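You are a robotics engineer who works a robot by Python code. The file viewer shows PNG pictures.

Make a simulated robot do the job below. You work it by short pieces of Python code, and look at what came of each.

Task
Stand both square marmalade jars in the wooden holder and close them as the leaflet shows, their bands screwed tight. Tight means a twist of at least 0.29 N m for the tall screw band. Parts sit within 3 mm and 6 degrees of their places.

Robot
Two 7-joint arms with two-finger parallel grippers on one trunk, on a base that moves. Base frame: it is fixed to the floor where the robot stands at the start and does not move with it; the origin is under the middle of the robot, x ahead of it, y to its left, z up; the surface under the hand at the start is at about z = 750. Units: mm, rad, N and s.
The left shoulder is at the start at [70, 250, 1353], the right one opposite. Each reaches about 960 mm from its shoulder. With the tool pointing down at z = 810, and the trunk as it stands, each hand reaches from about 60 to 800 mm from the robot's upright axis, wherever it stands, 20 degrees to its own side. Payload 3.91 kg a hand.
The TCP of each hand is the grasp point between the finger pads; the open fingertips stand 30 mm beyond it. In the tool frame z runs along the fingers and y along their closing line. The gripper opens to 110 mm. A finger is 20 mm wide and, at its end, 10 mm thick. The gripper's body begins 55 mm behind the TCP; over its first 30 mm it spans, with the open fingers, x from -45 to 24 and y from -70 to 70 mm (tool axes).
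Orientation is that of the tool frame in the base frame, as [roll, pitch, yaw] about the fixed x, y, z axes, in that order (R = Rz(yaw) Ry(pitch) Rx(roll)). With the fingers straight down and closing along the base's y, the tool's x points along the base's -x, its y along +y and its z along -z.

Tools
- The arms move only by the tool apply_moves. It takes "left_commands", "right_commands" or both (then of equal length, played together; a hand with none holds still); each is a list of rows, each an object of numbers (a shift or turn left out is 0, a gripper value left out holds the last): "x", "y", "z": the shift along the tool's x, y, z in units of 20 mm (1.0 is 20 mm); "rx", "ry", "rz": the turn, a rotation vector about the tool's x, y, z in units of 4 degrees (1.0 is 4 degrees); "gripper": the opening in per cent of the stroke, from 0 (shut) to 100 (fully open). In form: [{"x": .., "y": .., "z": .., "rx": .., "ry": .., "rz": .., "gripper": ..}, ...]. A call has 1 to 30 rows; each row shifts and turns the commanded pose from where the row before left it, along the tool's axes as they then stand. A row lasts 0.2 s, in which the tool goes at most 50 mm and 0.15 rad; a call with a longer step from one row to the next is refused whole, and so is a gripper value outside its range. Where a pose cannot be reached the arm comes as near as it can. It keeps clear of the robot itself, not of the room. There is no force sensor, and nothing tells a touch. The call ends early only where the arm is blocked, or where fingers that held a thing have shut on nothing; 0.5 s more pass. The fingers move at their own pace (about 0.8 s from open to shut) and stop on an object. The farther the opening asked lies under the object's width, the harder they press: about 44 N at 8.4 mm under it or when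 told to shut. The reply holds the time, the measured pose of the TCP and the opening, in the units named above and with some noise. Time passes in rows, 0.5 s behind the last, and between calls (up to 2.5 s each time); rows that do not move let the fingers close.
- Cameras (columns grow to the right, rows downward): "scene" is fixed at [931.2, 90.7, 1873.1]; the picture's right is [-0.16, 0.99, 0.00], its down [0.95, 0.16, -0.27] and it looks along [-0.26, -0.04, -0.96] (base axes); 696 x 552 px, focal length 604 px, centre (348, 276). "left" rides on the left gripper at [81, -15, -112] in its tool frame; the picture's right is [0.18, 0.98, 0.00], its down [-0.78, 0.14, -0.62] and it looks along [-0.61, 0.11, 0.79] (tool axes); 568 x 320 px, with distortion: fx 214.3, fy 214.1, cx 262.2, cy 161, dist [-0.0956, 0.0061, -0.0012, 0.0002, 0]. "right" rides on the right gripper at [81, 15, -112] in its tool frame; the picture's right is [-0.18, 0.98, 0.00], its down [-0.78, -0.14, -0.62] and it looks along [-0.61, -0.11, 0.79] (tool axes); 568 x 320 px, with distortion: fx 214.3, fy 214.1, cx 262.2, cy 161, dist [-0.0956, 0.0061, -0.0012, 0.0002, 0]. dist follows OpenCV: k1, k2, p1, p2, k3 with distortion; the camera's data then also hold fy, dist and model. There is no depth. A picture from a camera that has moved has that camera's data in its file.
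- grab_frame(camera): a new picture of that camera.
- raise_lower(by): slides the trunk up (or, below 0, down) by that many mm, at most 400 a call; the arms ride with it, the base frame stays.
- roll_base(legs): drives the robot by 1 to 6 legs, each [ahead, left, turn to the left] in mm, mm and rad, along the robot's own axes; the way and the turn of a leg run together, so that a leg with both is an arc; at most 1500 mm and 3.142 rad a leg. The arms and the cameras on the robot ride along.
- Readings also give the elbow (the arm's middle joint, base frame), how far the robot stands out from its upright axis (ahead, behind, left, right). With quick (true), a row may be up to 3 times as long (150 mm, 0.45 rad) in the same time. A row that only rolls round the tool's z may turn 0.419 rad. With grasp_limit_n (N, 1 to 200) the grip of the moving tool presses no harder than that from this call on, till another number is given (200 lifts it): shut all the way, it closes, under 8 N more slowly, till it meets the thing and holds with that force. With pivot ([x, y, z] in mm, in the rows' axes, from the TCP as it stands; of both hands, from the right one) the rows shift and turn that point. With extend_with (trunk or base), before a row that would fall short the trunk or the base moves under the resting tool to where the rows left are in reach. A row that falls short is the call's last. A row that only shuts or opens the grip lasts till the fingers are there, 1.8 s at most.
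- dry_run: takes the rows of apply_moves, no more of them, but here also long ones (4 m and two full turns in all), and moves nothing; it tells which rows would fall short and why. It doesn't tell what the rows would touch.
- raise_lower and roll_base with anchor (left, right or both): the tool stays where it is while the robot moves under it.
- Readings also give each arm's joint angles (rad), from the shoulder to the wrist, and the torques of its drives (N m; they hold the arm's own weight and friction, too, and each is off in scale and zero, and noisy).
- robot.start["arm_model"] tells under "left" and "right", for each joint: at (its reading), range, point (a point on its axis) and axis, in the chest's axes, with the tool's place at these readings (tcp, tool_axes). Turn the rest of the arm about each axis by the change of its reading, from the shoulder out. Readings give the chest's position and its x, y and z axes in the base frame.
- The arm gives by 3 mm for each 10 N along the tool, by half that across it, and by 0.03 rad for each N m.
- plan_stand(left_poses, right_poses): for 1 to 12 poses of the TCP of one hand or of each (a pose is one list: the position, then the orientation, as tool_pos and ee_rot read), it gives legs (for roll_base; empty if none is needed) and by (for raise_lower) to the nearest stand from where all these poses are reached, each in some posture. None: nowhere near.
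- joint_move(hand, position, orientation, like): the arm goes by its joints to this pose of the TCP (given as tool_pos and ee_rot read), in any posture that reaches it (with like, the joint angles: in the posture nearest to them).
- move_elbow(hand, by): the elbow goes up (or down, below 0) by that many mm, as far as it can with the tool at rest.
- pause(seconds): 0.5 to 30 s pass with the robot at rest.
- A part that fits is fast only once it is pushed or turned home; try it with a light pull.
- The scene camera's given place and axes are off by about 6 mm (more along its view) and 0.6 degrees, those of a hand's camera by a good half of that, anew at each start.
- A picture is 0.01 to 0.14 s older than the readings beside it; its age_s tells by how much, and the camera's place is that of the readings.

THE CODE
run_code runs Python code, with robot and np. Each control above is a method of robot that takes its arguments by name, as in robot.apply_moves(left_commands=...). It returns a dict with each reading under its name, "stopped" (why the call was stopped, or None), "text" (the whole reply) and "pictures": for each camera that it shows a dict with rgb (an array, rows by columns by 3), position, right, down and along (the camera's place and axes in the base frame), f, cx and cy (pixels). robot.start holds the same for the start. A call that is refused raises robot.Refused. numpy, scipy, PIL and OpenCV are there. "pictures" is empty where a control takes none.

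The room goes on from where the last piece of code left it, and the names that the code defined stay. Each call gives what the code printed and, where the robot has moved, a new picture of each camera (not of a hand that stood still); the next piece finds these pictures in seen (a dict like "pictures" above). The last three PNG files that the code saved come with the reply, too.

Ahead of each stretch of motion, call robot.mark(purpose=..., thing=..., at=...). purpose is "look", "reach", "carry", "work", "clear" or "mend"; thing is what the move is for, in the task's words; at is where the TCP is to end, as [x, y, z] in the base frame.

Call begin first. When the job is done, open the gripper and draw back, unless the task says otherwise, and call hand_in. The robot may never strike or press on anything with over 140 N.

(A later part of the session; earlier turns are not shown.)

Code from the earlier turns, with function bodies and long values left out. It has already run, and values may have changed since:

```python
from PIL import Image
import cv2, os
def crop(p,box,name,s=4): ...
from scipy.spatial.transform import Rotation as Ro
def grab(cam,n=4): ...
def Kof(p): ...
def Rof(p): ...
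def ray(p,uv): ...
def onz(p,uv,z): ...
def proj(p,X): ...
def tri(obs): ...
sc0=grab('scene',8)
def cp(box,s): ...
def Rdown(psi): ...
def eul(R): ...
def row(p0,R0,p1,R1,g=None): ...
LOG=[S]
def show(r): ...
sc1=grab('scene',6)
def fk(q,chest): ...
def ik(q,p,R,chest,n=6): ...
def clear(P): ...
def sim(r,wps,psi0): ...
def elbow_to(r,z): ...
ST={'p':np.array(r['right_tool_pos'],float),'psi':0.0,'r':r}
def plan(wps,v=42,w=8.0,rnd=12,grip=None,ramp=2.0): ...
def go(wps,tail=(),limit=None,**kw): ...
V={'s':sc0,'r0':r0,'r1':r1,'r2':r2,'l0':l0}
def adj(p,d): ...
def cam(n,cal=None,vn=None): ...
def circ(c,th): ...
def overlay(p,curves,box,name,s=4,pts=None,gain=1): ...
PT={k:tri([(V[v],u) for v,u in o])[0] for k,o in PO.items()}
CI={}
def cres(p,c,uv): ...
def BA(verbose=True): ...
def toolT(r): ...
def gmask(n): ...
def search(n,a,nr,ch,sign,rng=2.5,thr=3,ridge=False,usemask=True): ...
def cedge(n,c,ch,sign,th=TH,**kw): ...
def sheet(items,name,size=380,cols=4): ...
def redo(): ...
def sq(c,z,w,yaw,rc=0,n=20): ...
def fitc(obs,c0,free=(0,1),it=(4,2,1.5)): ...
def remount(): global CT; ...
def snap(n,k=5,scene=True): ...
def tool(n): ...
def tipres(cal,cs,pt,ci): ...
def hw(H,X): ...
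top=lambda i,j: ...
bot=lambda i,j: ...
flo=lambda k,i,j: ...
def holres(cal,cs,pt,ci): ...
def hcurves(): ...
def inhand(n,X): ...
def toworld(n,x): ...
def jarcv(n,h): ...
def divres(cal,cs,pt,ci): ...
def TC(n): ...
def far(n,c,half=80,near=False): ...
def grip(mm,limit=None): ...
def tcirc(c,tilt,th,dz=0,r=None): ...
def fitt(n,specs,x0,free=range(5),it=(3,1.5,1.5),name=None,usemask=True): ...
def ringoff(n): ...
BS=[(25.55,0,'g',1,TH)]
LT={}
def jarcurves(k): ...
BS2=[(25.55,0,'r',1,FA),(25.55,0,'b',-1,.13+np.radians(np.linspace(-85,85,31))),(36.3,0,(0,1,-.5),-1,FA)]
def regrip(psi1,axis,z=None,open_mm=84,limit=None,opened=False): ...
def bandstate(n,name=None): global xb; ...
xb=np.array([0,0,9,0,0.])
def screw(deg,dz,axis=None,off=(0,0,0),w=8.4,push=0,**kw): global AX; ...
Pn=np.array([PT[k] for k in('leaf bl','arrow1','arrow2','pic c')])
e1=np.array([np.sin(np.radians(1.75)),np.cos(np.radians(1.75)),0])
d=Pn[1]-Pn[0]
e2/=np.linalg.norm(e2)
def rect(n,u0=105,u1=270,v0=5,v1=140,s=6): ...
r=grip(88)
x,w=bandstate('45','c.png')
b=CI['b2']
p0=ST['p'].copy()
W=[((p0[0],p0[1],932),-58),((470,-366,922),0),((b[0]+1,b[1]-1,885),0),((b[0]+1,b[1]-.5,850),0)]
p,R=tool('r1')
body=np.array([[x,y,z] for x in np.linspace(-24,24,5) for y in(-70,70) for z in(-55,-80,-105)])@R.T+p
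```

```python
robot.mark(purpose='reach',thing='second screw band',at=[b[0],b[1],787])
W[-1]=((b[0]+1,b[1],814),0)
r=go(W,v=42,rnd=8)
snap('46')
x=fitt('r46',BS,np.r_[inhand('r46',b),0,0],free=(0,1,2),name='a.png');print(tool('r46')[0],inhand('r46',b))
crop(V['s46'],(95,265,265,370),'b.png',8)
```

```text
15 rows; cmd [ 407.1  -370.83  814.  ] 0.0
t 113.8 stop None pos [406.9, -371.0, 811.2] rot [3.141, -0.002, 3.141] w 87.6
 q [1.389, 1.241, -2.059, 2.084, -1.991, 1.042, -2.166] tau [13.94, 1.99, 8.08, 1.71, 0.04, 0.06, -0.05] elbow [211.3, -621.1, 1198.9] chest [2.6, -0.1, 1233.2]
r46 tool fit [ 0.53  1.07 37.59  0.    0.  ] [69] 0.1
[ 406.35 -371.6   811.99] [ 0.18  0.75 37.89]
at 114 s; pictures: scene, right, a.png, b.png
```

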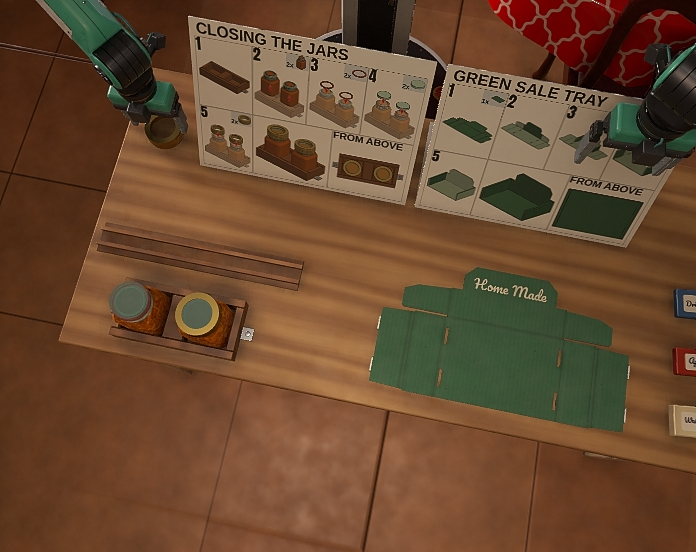

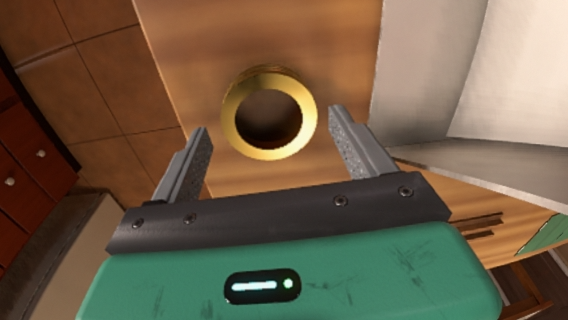

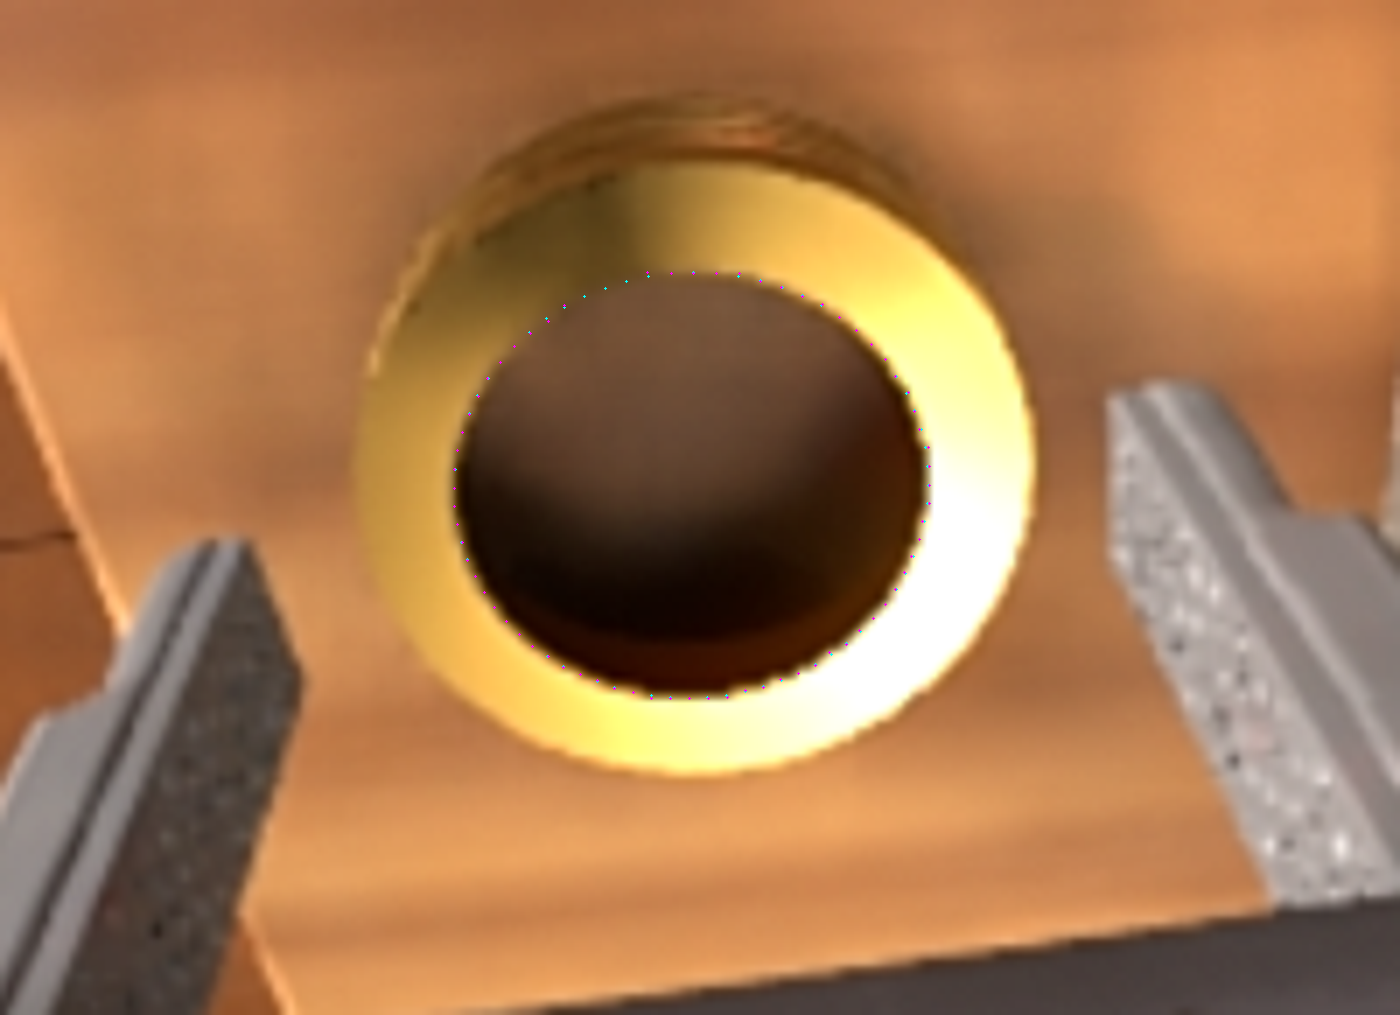

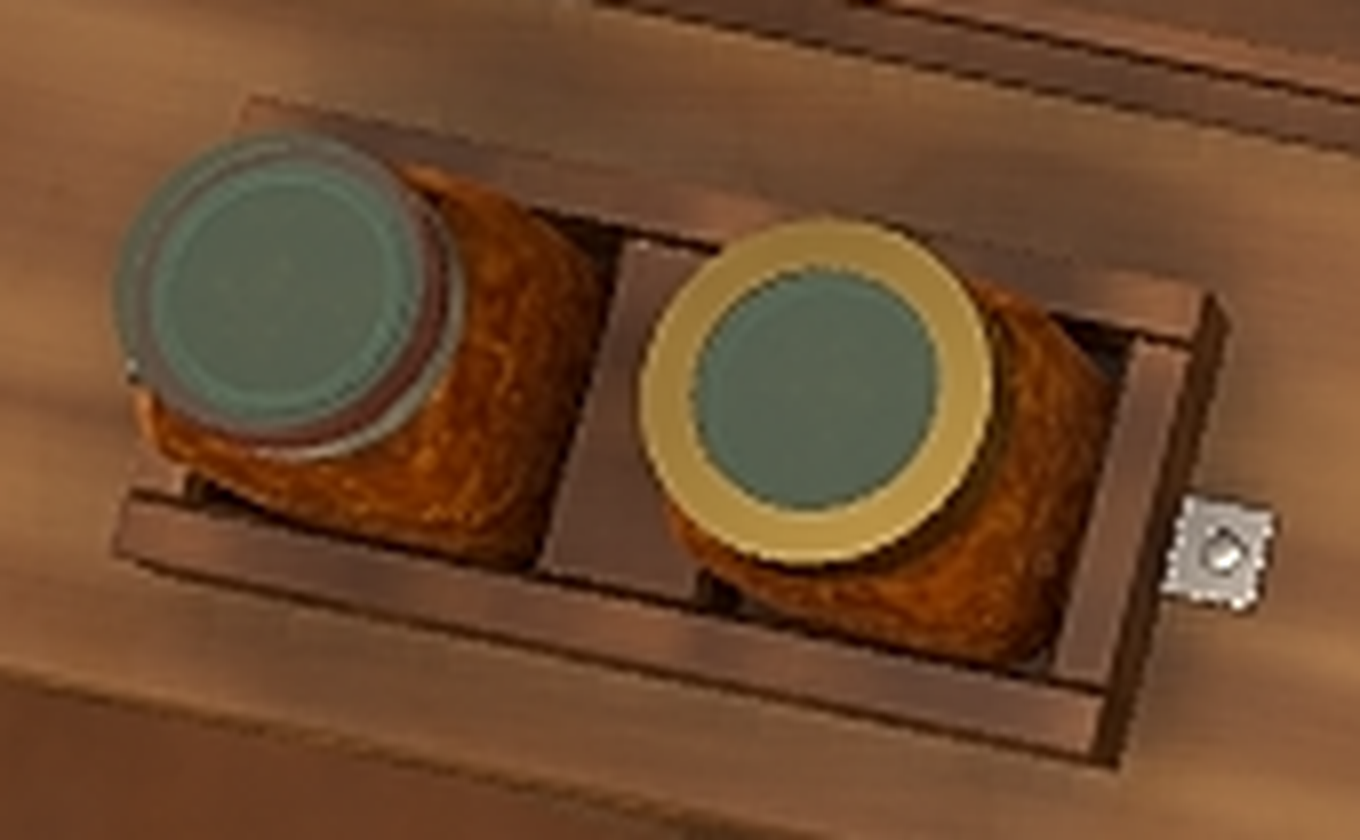

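```python
t=ST['p']+Rdown(ST['psi'])@((x[:3]-[0,0,11])*[.7,.7,1])
r=go([(t,0)],v=18,tail=[{'gripper':0}],limit=16)
snap('47',scene=False);xb=fitt('r47',BS,(0,0,11,0,0),free=(0,1,2))
assert 69<r['right_gripper_width']<76 and xb[2]<15
j=CI['jA'];p0=ST['p'].copy();PS0=0.;tj=np.array([780.9,-303.8,0])-Rdown(PS0)@xb[:3];tj[2]=920
W=[((p0[0],p0[1],818),0),((540,-371,880),0),((680,-332,934),0),((tj[0]-2,tj[1],936),PS0),(tj,PS0)]
d=robot.dry_run(right_commands=plan(W,v=40,rnd=7)[0]+[{'z':1.0},{'rz':40.},{'rz':40.}])['text'];print(d);assert 'every row' in d
robot.mark(purpose='carry',thing='second screw band',at=[j[0],j[1],903])
r=go(W,v=40,rnd=7)
snap('48',scene=False);xb=fitt('r48',BS2,xb,free=(0,1,2));hl=inhand('r48',LT['jA']);print(tool('r48')[0],hl,inhand('r48',j))
xl=fitt('r48',[(32.8,0,'gr',-1,np.pi+.13+np.radians(np.linspace(-55,55,31)))],np.r_[hl+[0,0,.3],0,0],free=(0,1),name='b.png')
```

```text
4 rows; cmd [ 406.73 -370.08  787.41] 0.0
t 116.4 stop None pos [405.9, -371.6, 785.3] rot [3.141, -0.002, -3.141] w 72.7
 q [1.335, 1.206, -2.068, 2.039, -2.03, 0.99, -2.149] tau [13.51, 2.54, 7.14, 1.55, -0.01, -0.15, -0.07] elbow [222.0, -617.3, 1186.8] chest [2.5, -0.1, 1233.2]
r47 tool fit [-0.67 -0.11 10.43  0.    0.  ] [58] 0.1
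every row is in reach
13 rows; cmd [ 780.23 -303.69  920.  ] 0.0
t 119.5 stop None pos [778.6, -305.1, 918.1] rot [3.139, -0.004, -3.141] w 72.6
 q [1.497, 0.473, -1.817, 0.848, -1.431, 1.318, -2.777] tau [31.5, 0.31, 7.56, -1.78, -0.06, -0.17, -0.01] elbow [434.4, -415.9, 1201.7] chest [4.7, 0.7, 1233.0]
r48 tool fit [-0.08  0.04  9.71  0.    0.  ] [31, 24, 20] 0.1
[ 779.37 -304.75  917.59] [-0.54  1.14 38.09] [-0.98  0.86 43.88]
r48 tool fit [-1.55  1.03 38.39  0.    0.  ] [31] 0.09
at 120 s; pictures: scene, right, b.png
```

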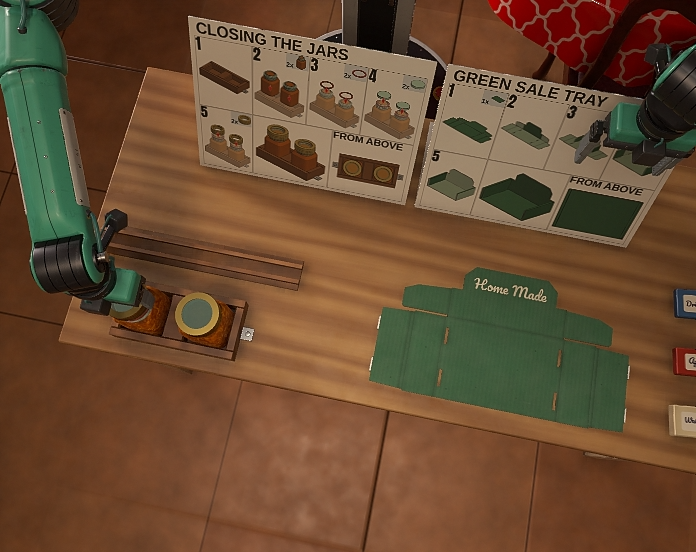

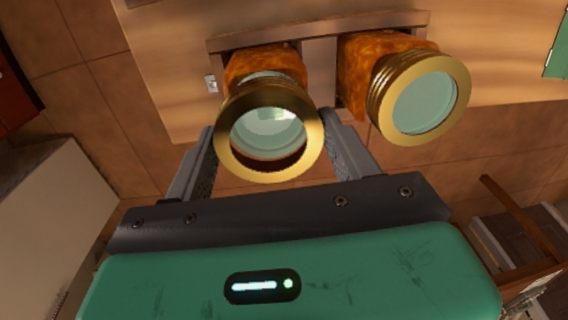

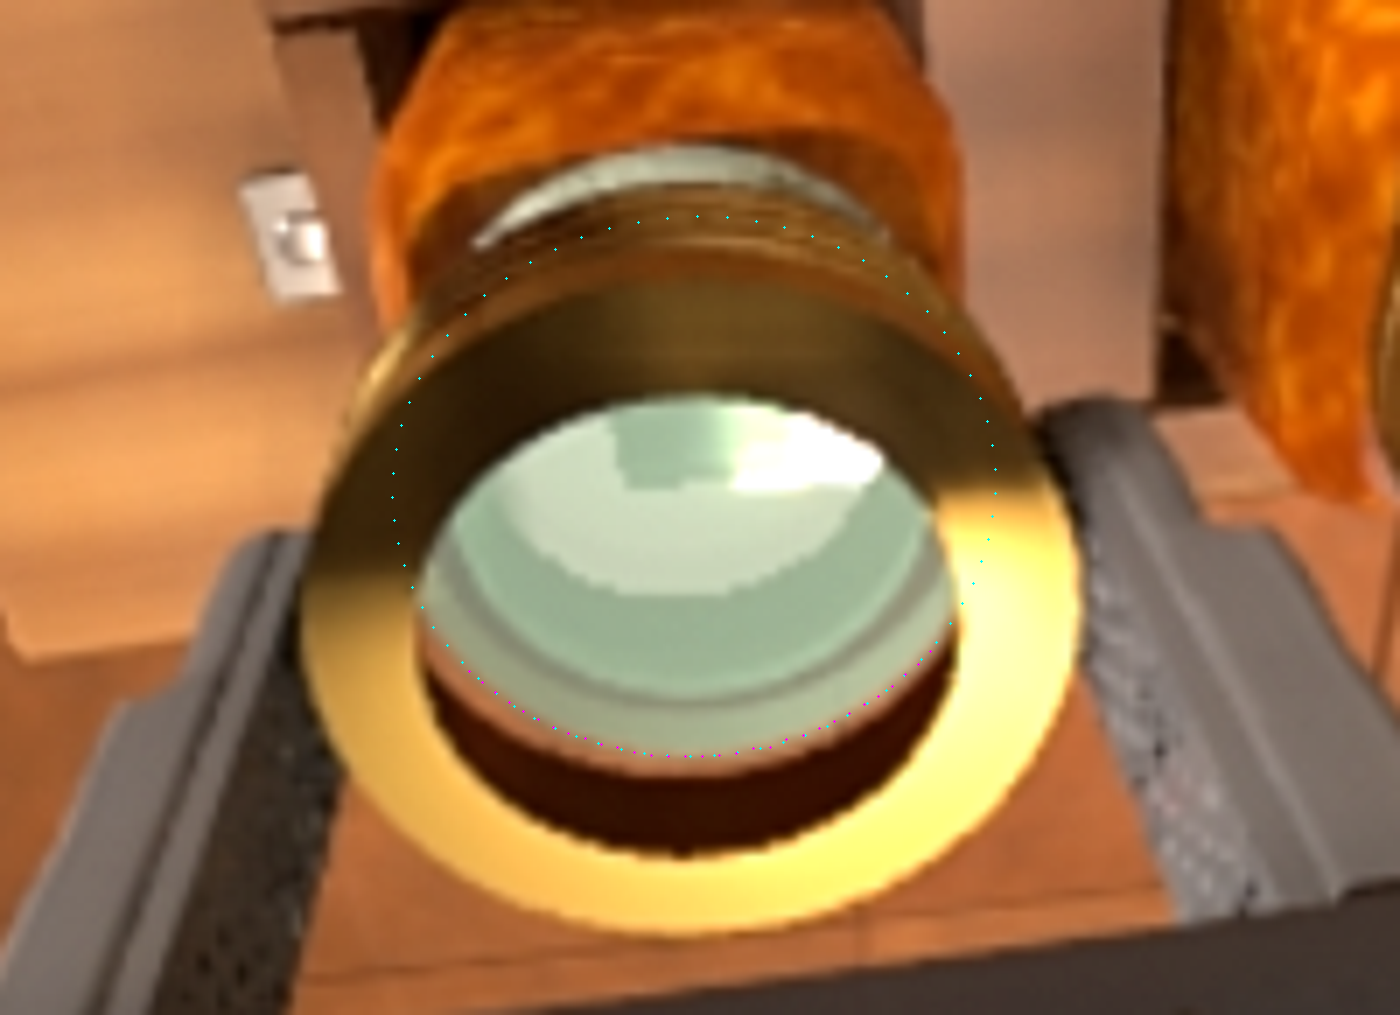

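```python
t=ST['p']+Rdown(ST['psi'])@np.array([-1.0,.7,0]);t[2]=900.2
r=go([(t+[0,0,17],PS0),(t,PS0)],v=6,rnd=1)
x,w=bandstate('49','b.png')
assert not r['stopped'] and w[2]<894 and abs(x[:2]).max()<1.5
robot.mark(purpose='work',thing='second screw band',at=[780,-304,893])
r=screw(162,1.8,axis=(781.0,-303.5))
assert not r['stopped'] and abs(r['right_joint torques'][6])<.2
r=screw(160,2.0)
x,w=bandstate('50','a.png')
```

```text
5 rows; cmd [ 781.23 -302.99  900.2 ] 0.0
t 120.7 stop None pos [780.3, -304.6, 902.1] rot [3.141, -0.002, 3.141] w 72.7
 q [1.471, 0.456, -1.815, 0.813, -1.435, 1.299, -2.791] tau [25.72, -2.43, 5.63, -1.16, 0.26, -0.61, -0.05] elbow [437.4, -411.9, 1191.4] chest [3.1, 1.4, 1231.6]
r49 tool fit [0.21 0.05 9.47 0.   0.  ] [31, 27, 20] 0.11
band top [ 780.46 -303.9   892.51] tool [ 780.69 -303.96  901.99] tool-cmd [-0.55 -0.97  1.79] lag [ 0.02 -0.09 -0.01]
20 rows; cmd [ 781.  -303.5  898.4] -162.0
t 125.1 stop None pos [779.5, -303.1, 899.6] rot [3.141, 0.001, 0.317] w 72.6
 q [1.494, 0.447, -1.89, 0.81, -1.372, 1.265, 0.028] tau [27.83, -2.42, 6.01, -1.65, 0.29, -0.56, -0.02] elbow [437.0, -406.3, 1198.3] chest [4.1, 0.8, 1232.9]
20 rows; cmd [ 781.  -303.5  896.4] -322.0
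t 129.4 stop None pos [780.8, -303.3, 898.6] rot [-3.14, -0.001, -2.473] w 72.6
 q [1.548, 0.419, -2.065, 0.806, -1.225, 1.199, 2.8] tau [28.04, -2.19, 5.52, -2.91, 0.18, -0.48, -0.05] elbow [440.9, -397.0, 1215.2] chest [4.6, 2.0, 1233.6]
r50 tool fit [0.3  0.06 9.26 0.   0.  ] [31, 26, 19] 0.1
band top [ 779.78 -303.62  888.73] tool [ 780.06 -303.46  898.  ] tool-cmd [-0.94  0.04  1.6 ] lag [-0.09 -0.1   0.29]
at 129 s; pictures: scene, right, b.png, a.png
```

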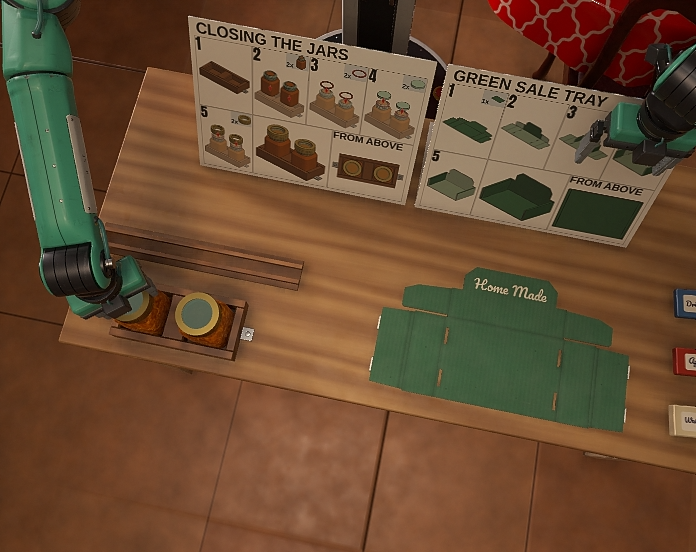

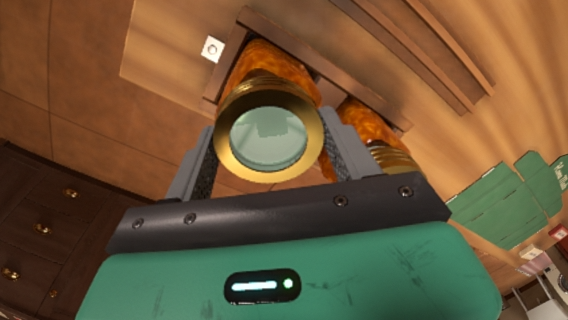

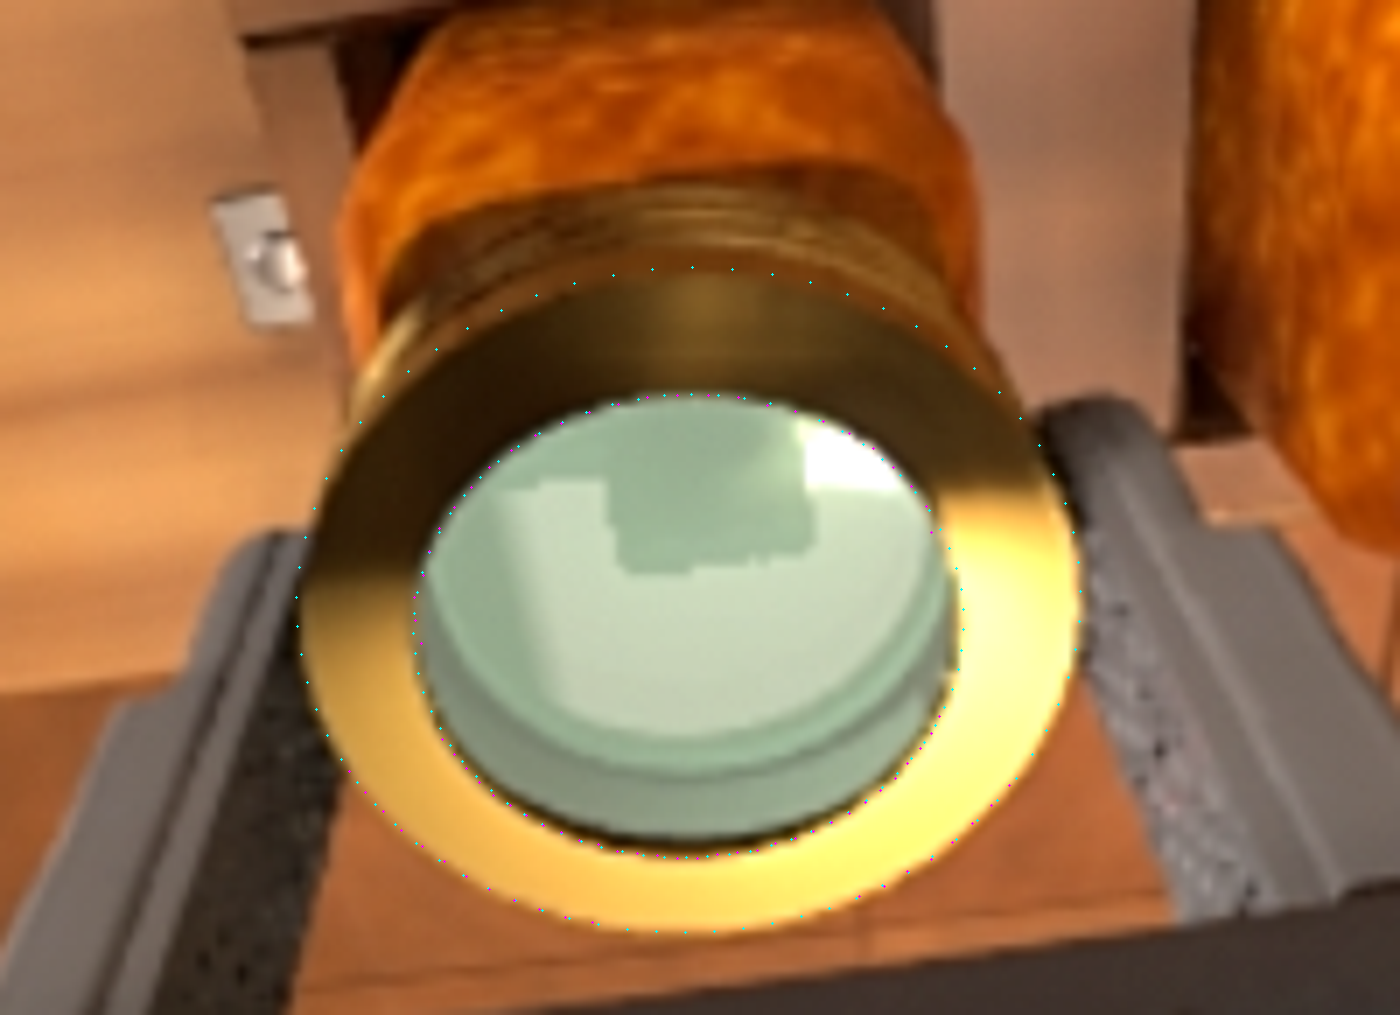

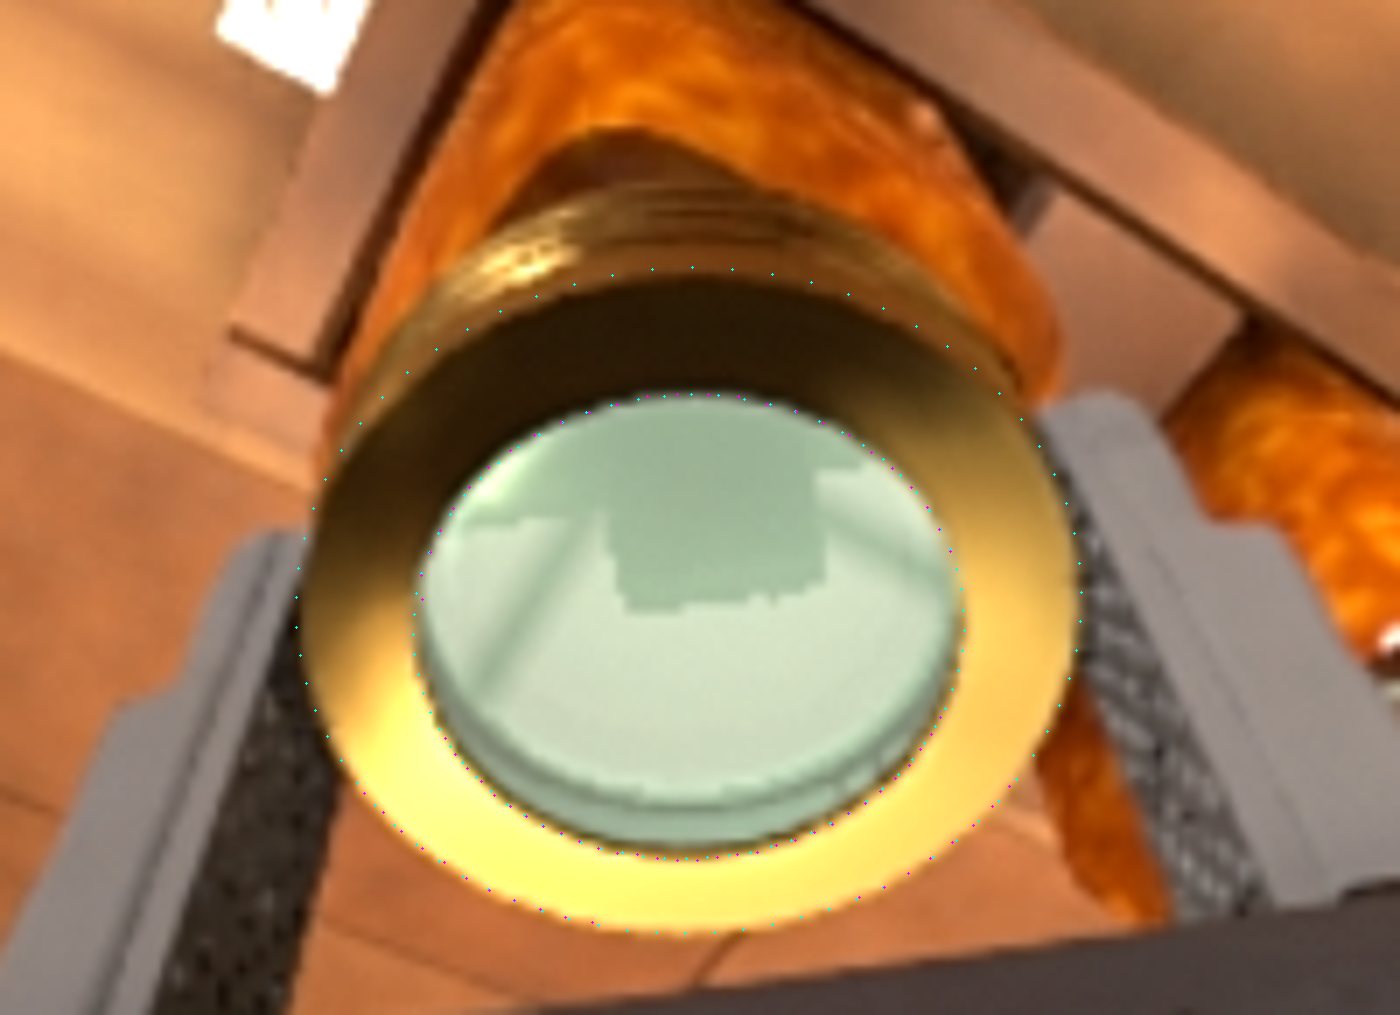

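```python
def twist(r):
    R=toolT(r)[1];return r['right_joint torques'][6],Ro.from_matrix(R.T@Rdown(ST['psi'])).as_rotvec()[2]/.03
r=regrip(3.,(781.0,-303.5),z=899.5,limit=20)
x,w=bandstate('51')
assert not r['stopped'] and 70<r['right_gripper_width']<74 and abs(x[:2]).max()<2
r=screw(168,2.1,push=1.8);print(twist(r))
while not r['stopped'] and np.mean(twist(r))<.22 and ST['psi']>-321:
    dg=min(42 if ST['psi']>-200 else 25,ST['psi']+323);r=screw(dg,dg/80);print('twist',np.round(twist(r),2))
x,w=bandstate('52','a.png')
```

```text
t 134.3 stop None pos [780.7, -303.8, 897.8] rot [-3.139, -0.002, -3.088] w 71.7
 q [1.463, 0.456, -1.81, 0.815, -1.443, 1.295, -2.843] tau [31.09, -0.57, 7.48, -1.18, 0.16, -0.32, 0.01] elbow [433.0, -407.9, 1191.4] chest [4.4, 1.1, 1232.2]
r51 tool fit [ 0.52  0.08 10.16  0.    0.  ] [31, 25, 22] 0.12
band top [ 779.7  -302.96  887.61] tool [ 780.24 -303.    897.77] tool-cmd [-0.76  0.5  -1.73] lag [-0.05 -0.14  0.1 ]
20 rows; cmd [ 781.  -303.5  895.6] -165.0
t 138.8 stop None pos [780.0, -303.4, 895.4] rot [-3.14, -0.003, 0.262] w 71.7
 q [1.496, 0.443, -1.916, 0.81, -1.354, 1.248, 0.082] tau [29.28, -0.21, 5.48, -2.57, -0.38, -0.49, 0.08] elbow [439.0, -402.0, 1199.4] chest [3.2, 1.9, 1232.8]
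(0.08, np.float64(0.006766699612359443))
5 rows; cmd [ 781.   -303.5   895.08] -207.0
t 140.1 stop None pos [780.7, -303.3, 894.4] rot [-3.14, 0.001, -0.474] w 71.7
 q [1.503, 0.44, -1.936, 0.81, -1.337, 1.241, 0.815] tau [29.2, -1.9, 6.1, -2.64, 0.17, -0.3, 0.02] elbow [438.7, -405.8, 1200.7] chest [3.4, 1.6, 1232.8]
twist [ 0.02 -0.09]
3 rows; cmd [ 781.   -303.5   894.76] -232.0
t 141.2 stop None pos [780.1, -304.0, 893.0] rot [3.138, -0.002, -0.886] w 70.8
 q [1.506, 0.438, -1.948, 0.808, -1.326, 1.239, 1.227] tau [30.11, -1.14, 7.33, -2.15, 0.54, -0.45, 0.87] elbow [437.2, -404.5, 1202.7] chest [4.9, 1.1, 1233.1]
twist [0.87 0.72]
r52 tool fit [0.08 0.15 8.56 0.   0.  ] [31, 26, 3] 0.1
band top [ 779.28 -304.13  884.7 ] tool [ 779.37 -303.95  893.26] tool-cmd [-1.63 -0.45 -1.5 ] lag [ 0.2  -0.06  1.25]
at 141 s; pictures: scene, right, a.png
```

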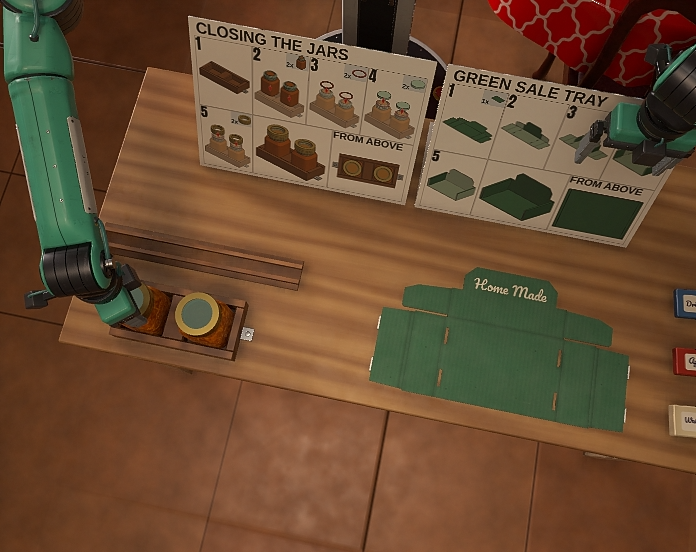

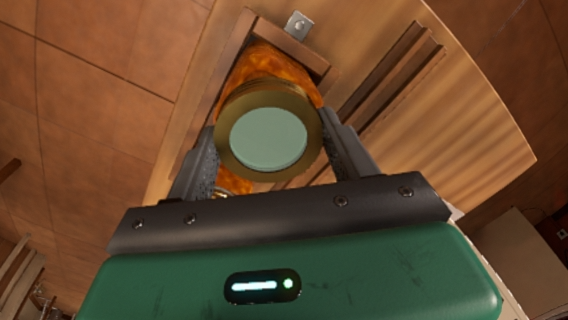

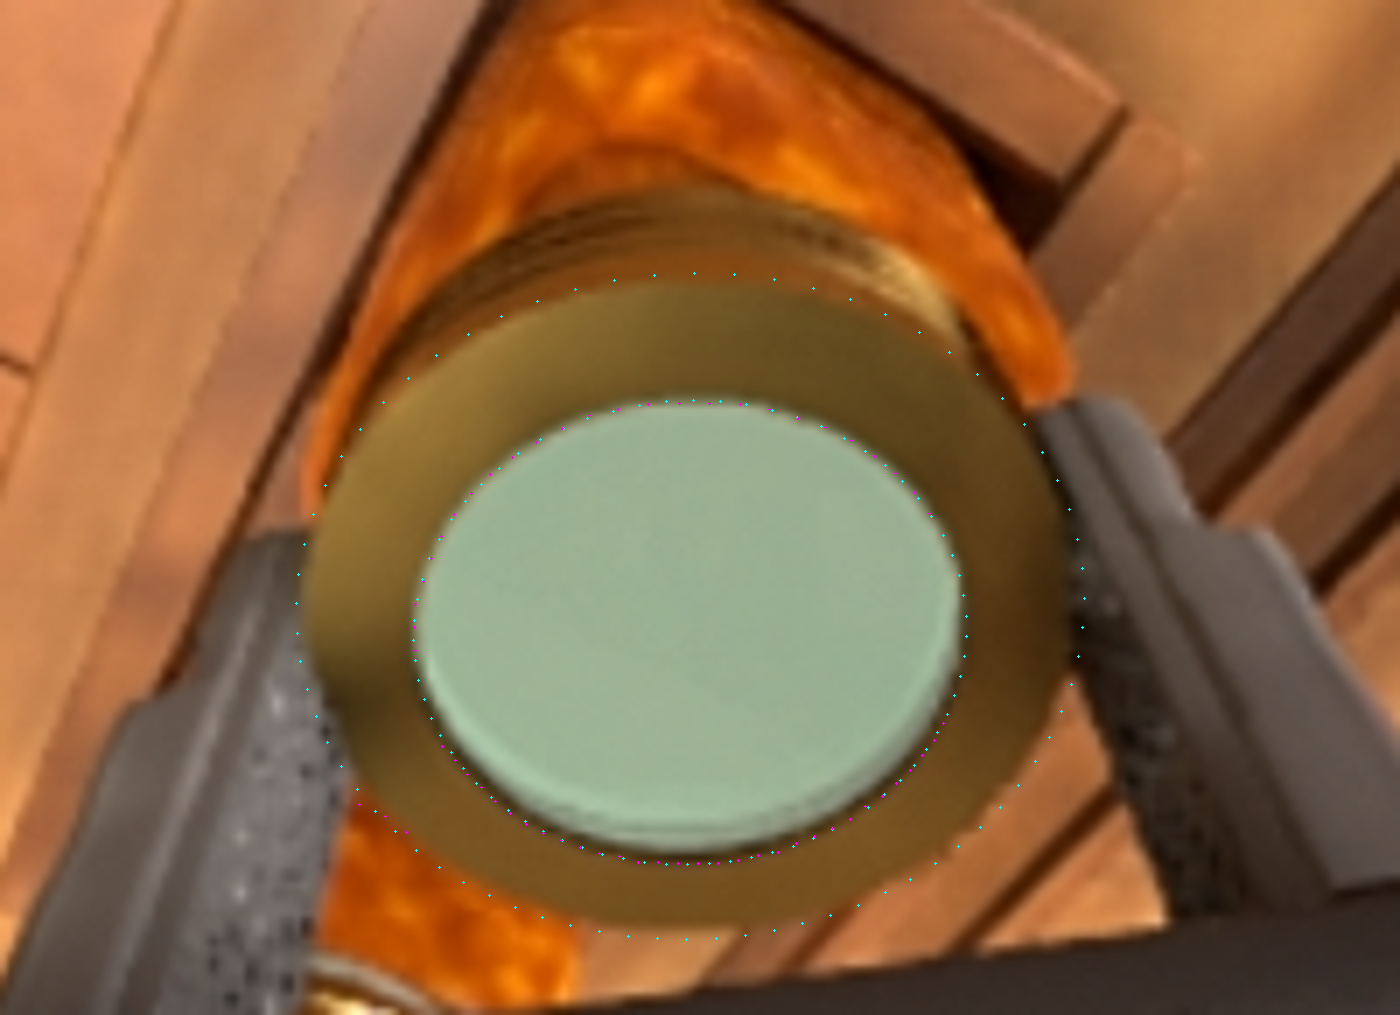

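```python
p0=ST['p'].copy()
robot.mark(purpose='clear',thing='second screw band',at=[715,-345,1010])
r=grip(105)
x,w=bandstate('53');print(fitt('r53',BS2,x))
r=go([((p0[0],p0[1],945),ST['psi']),((715,-345,1010),ST['psi'])],v=38,rnd=10)
snap('54',k=8)
print('pockets',hw(PT['H'],[(0,-60,0),(0,60,0)]))
for k in('jA','jB'): fitc([('s54','r',1,{})],np.r_[CI[k][:2],883.8,25.5])
crop(V['s54'],(95,265,265,370),'a.png',8)
a=sc0['rgb'].astype(float);b_=V['s54']['rgb'].astype(float);Image.fromarray(np.clip(abs(a-b_*a.mean()/b_.mean())*3,0,255).astype(np.uint8)).resize((1392,1104)).save('b.png')
```

```text
t 142.9 stop None pos [780.2, -304.0, 893.0] rot [3.137, 0.0, -0.905] w 104.7
 q [1.506, 0.438, -1.95, 0.808, -1.326, 1.239, 1.246] tau [31.48, -0.14, 6.79, -2.68, -0.09, -0.2, -0.01] elbow [437.2, -404.5, 1202.7] chest [5.3, 1.3, 1233.1]
r53 tool fit [0.63 0.63 7.74 0.   0.  ] [31, 31, 3] 0.11
band top [ 779.19 -304.77  885.09] tool [ 779.33 -303.86  892.83] tool-cmd [-1.67 -0.36 -1.94] lag [0.3  0.02 0.12]
r53 tool fit [ 0.56  0.61  7.88  0.39 -0.17] [31, 31, 4] 0.1
[ 0.56  0.61  7.88  0.39 -0.17]
6 rows; cmd [ 715. -345. 1010.] -232.0
t 144.5 stop None pos [714.1, -346.3, 1009.8] rot [3.137, 0.0, -0.905] w 104.7
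 q [1.758, 0.71, -1.99, 1.251, -1.34, 1.337, 1.391] tau [26.83, -3.46, 9.61, -2.68, 0.04, 0.04, -0.07] elbow [381.0, -494.4, 1284.6] chest [5.0, -0.6, 1231.3]
pockets [[ 779.76 -304.58    0.  ]
 [ 783.1  -184.63    0.  ]]
fit [ 779.82 -303.87  883.8    25.5 ] n [72] med res 0.29
fit [ 783.3 -184.1  883.8   25.5] n [72] med res 0.2
at 144 s; pictures: scene, right, a.png, b.png
```

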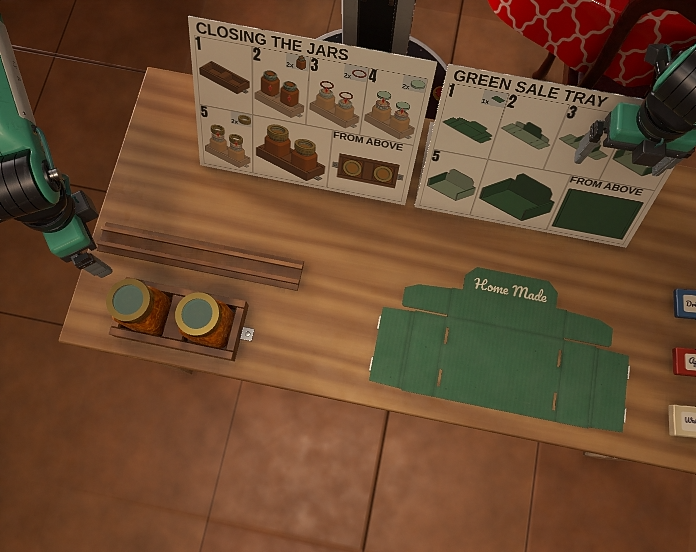

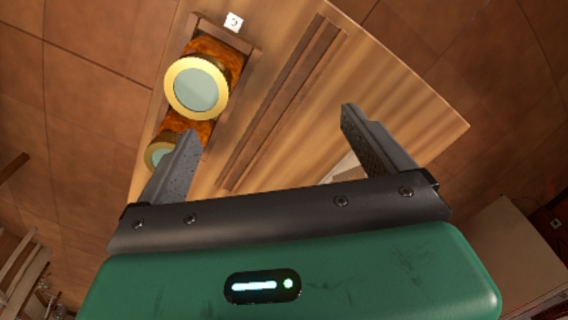

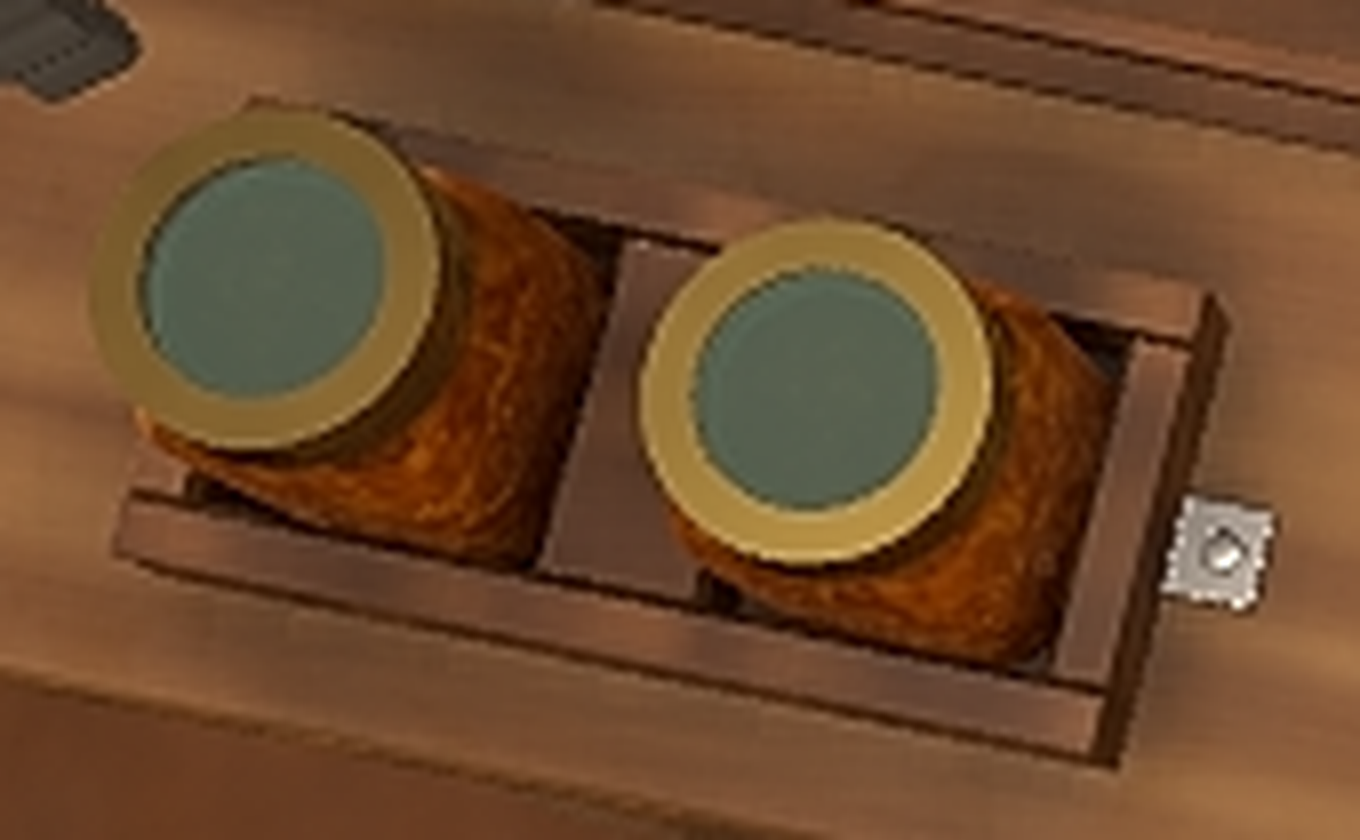

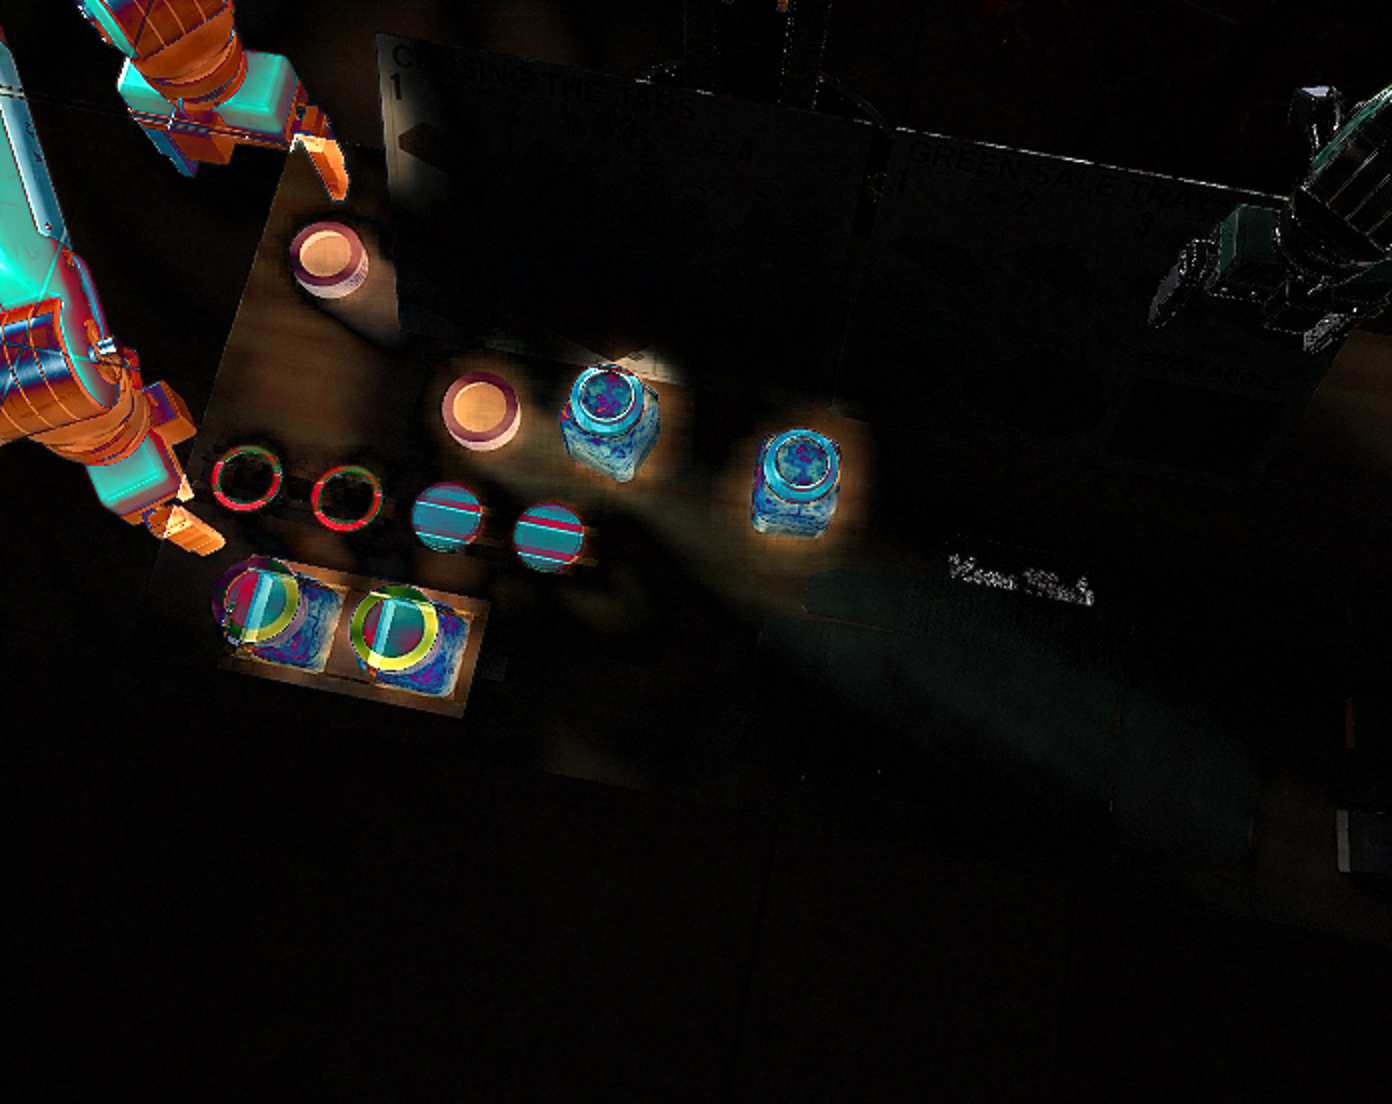

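Request:
hand_in()

```text
Handed in.
```

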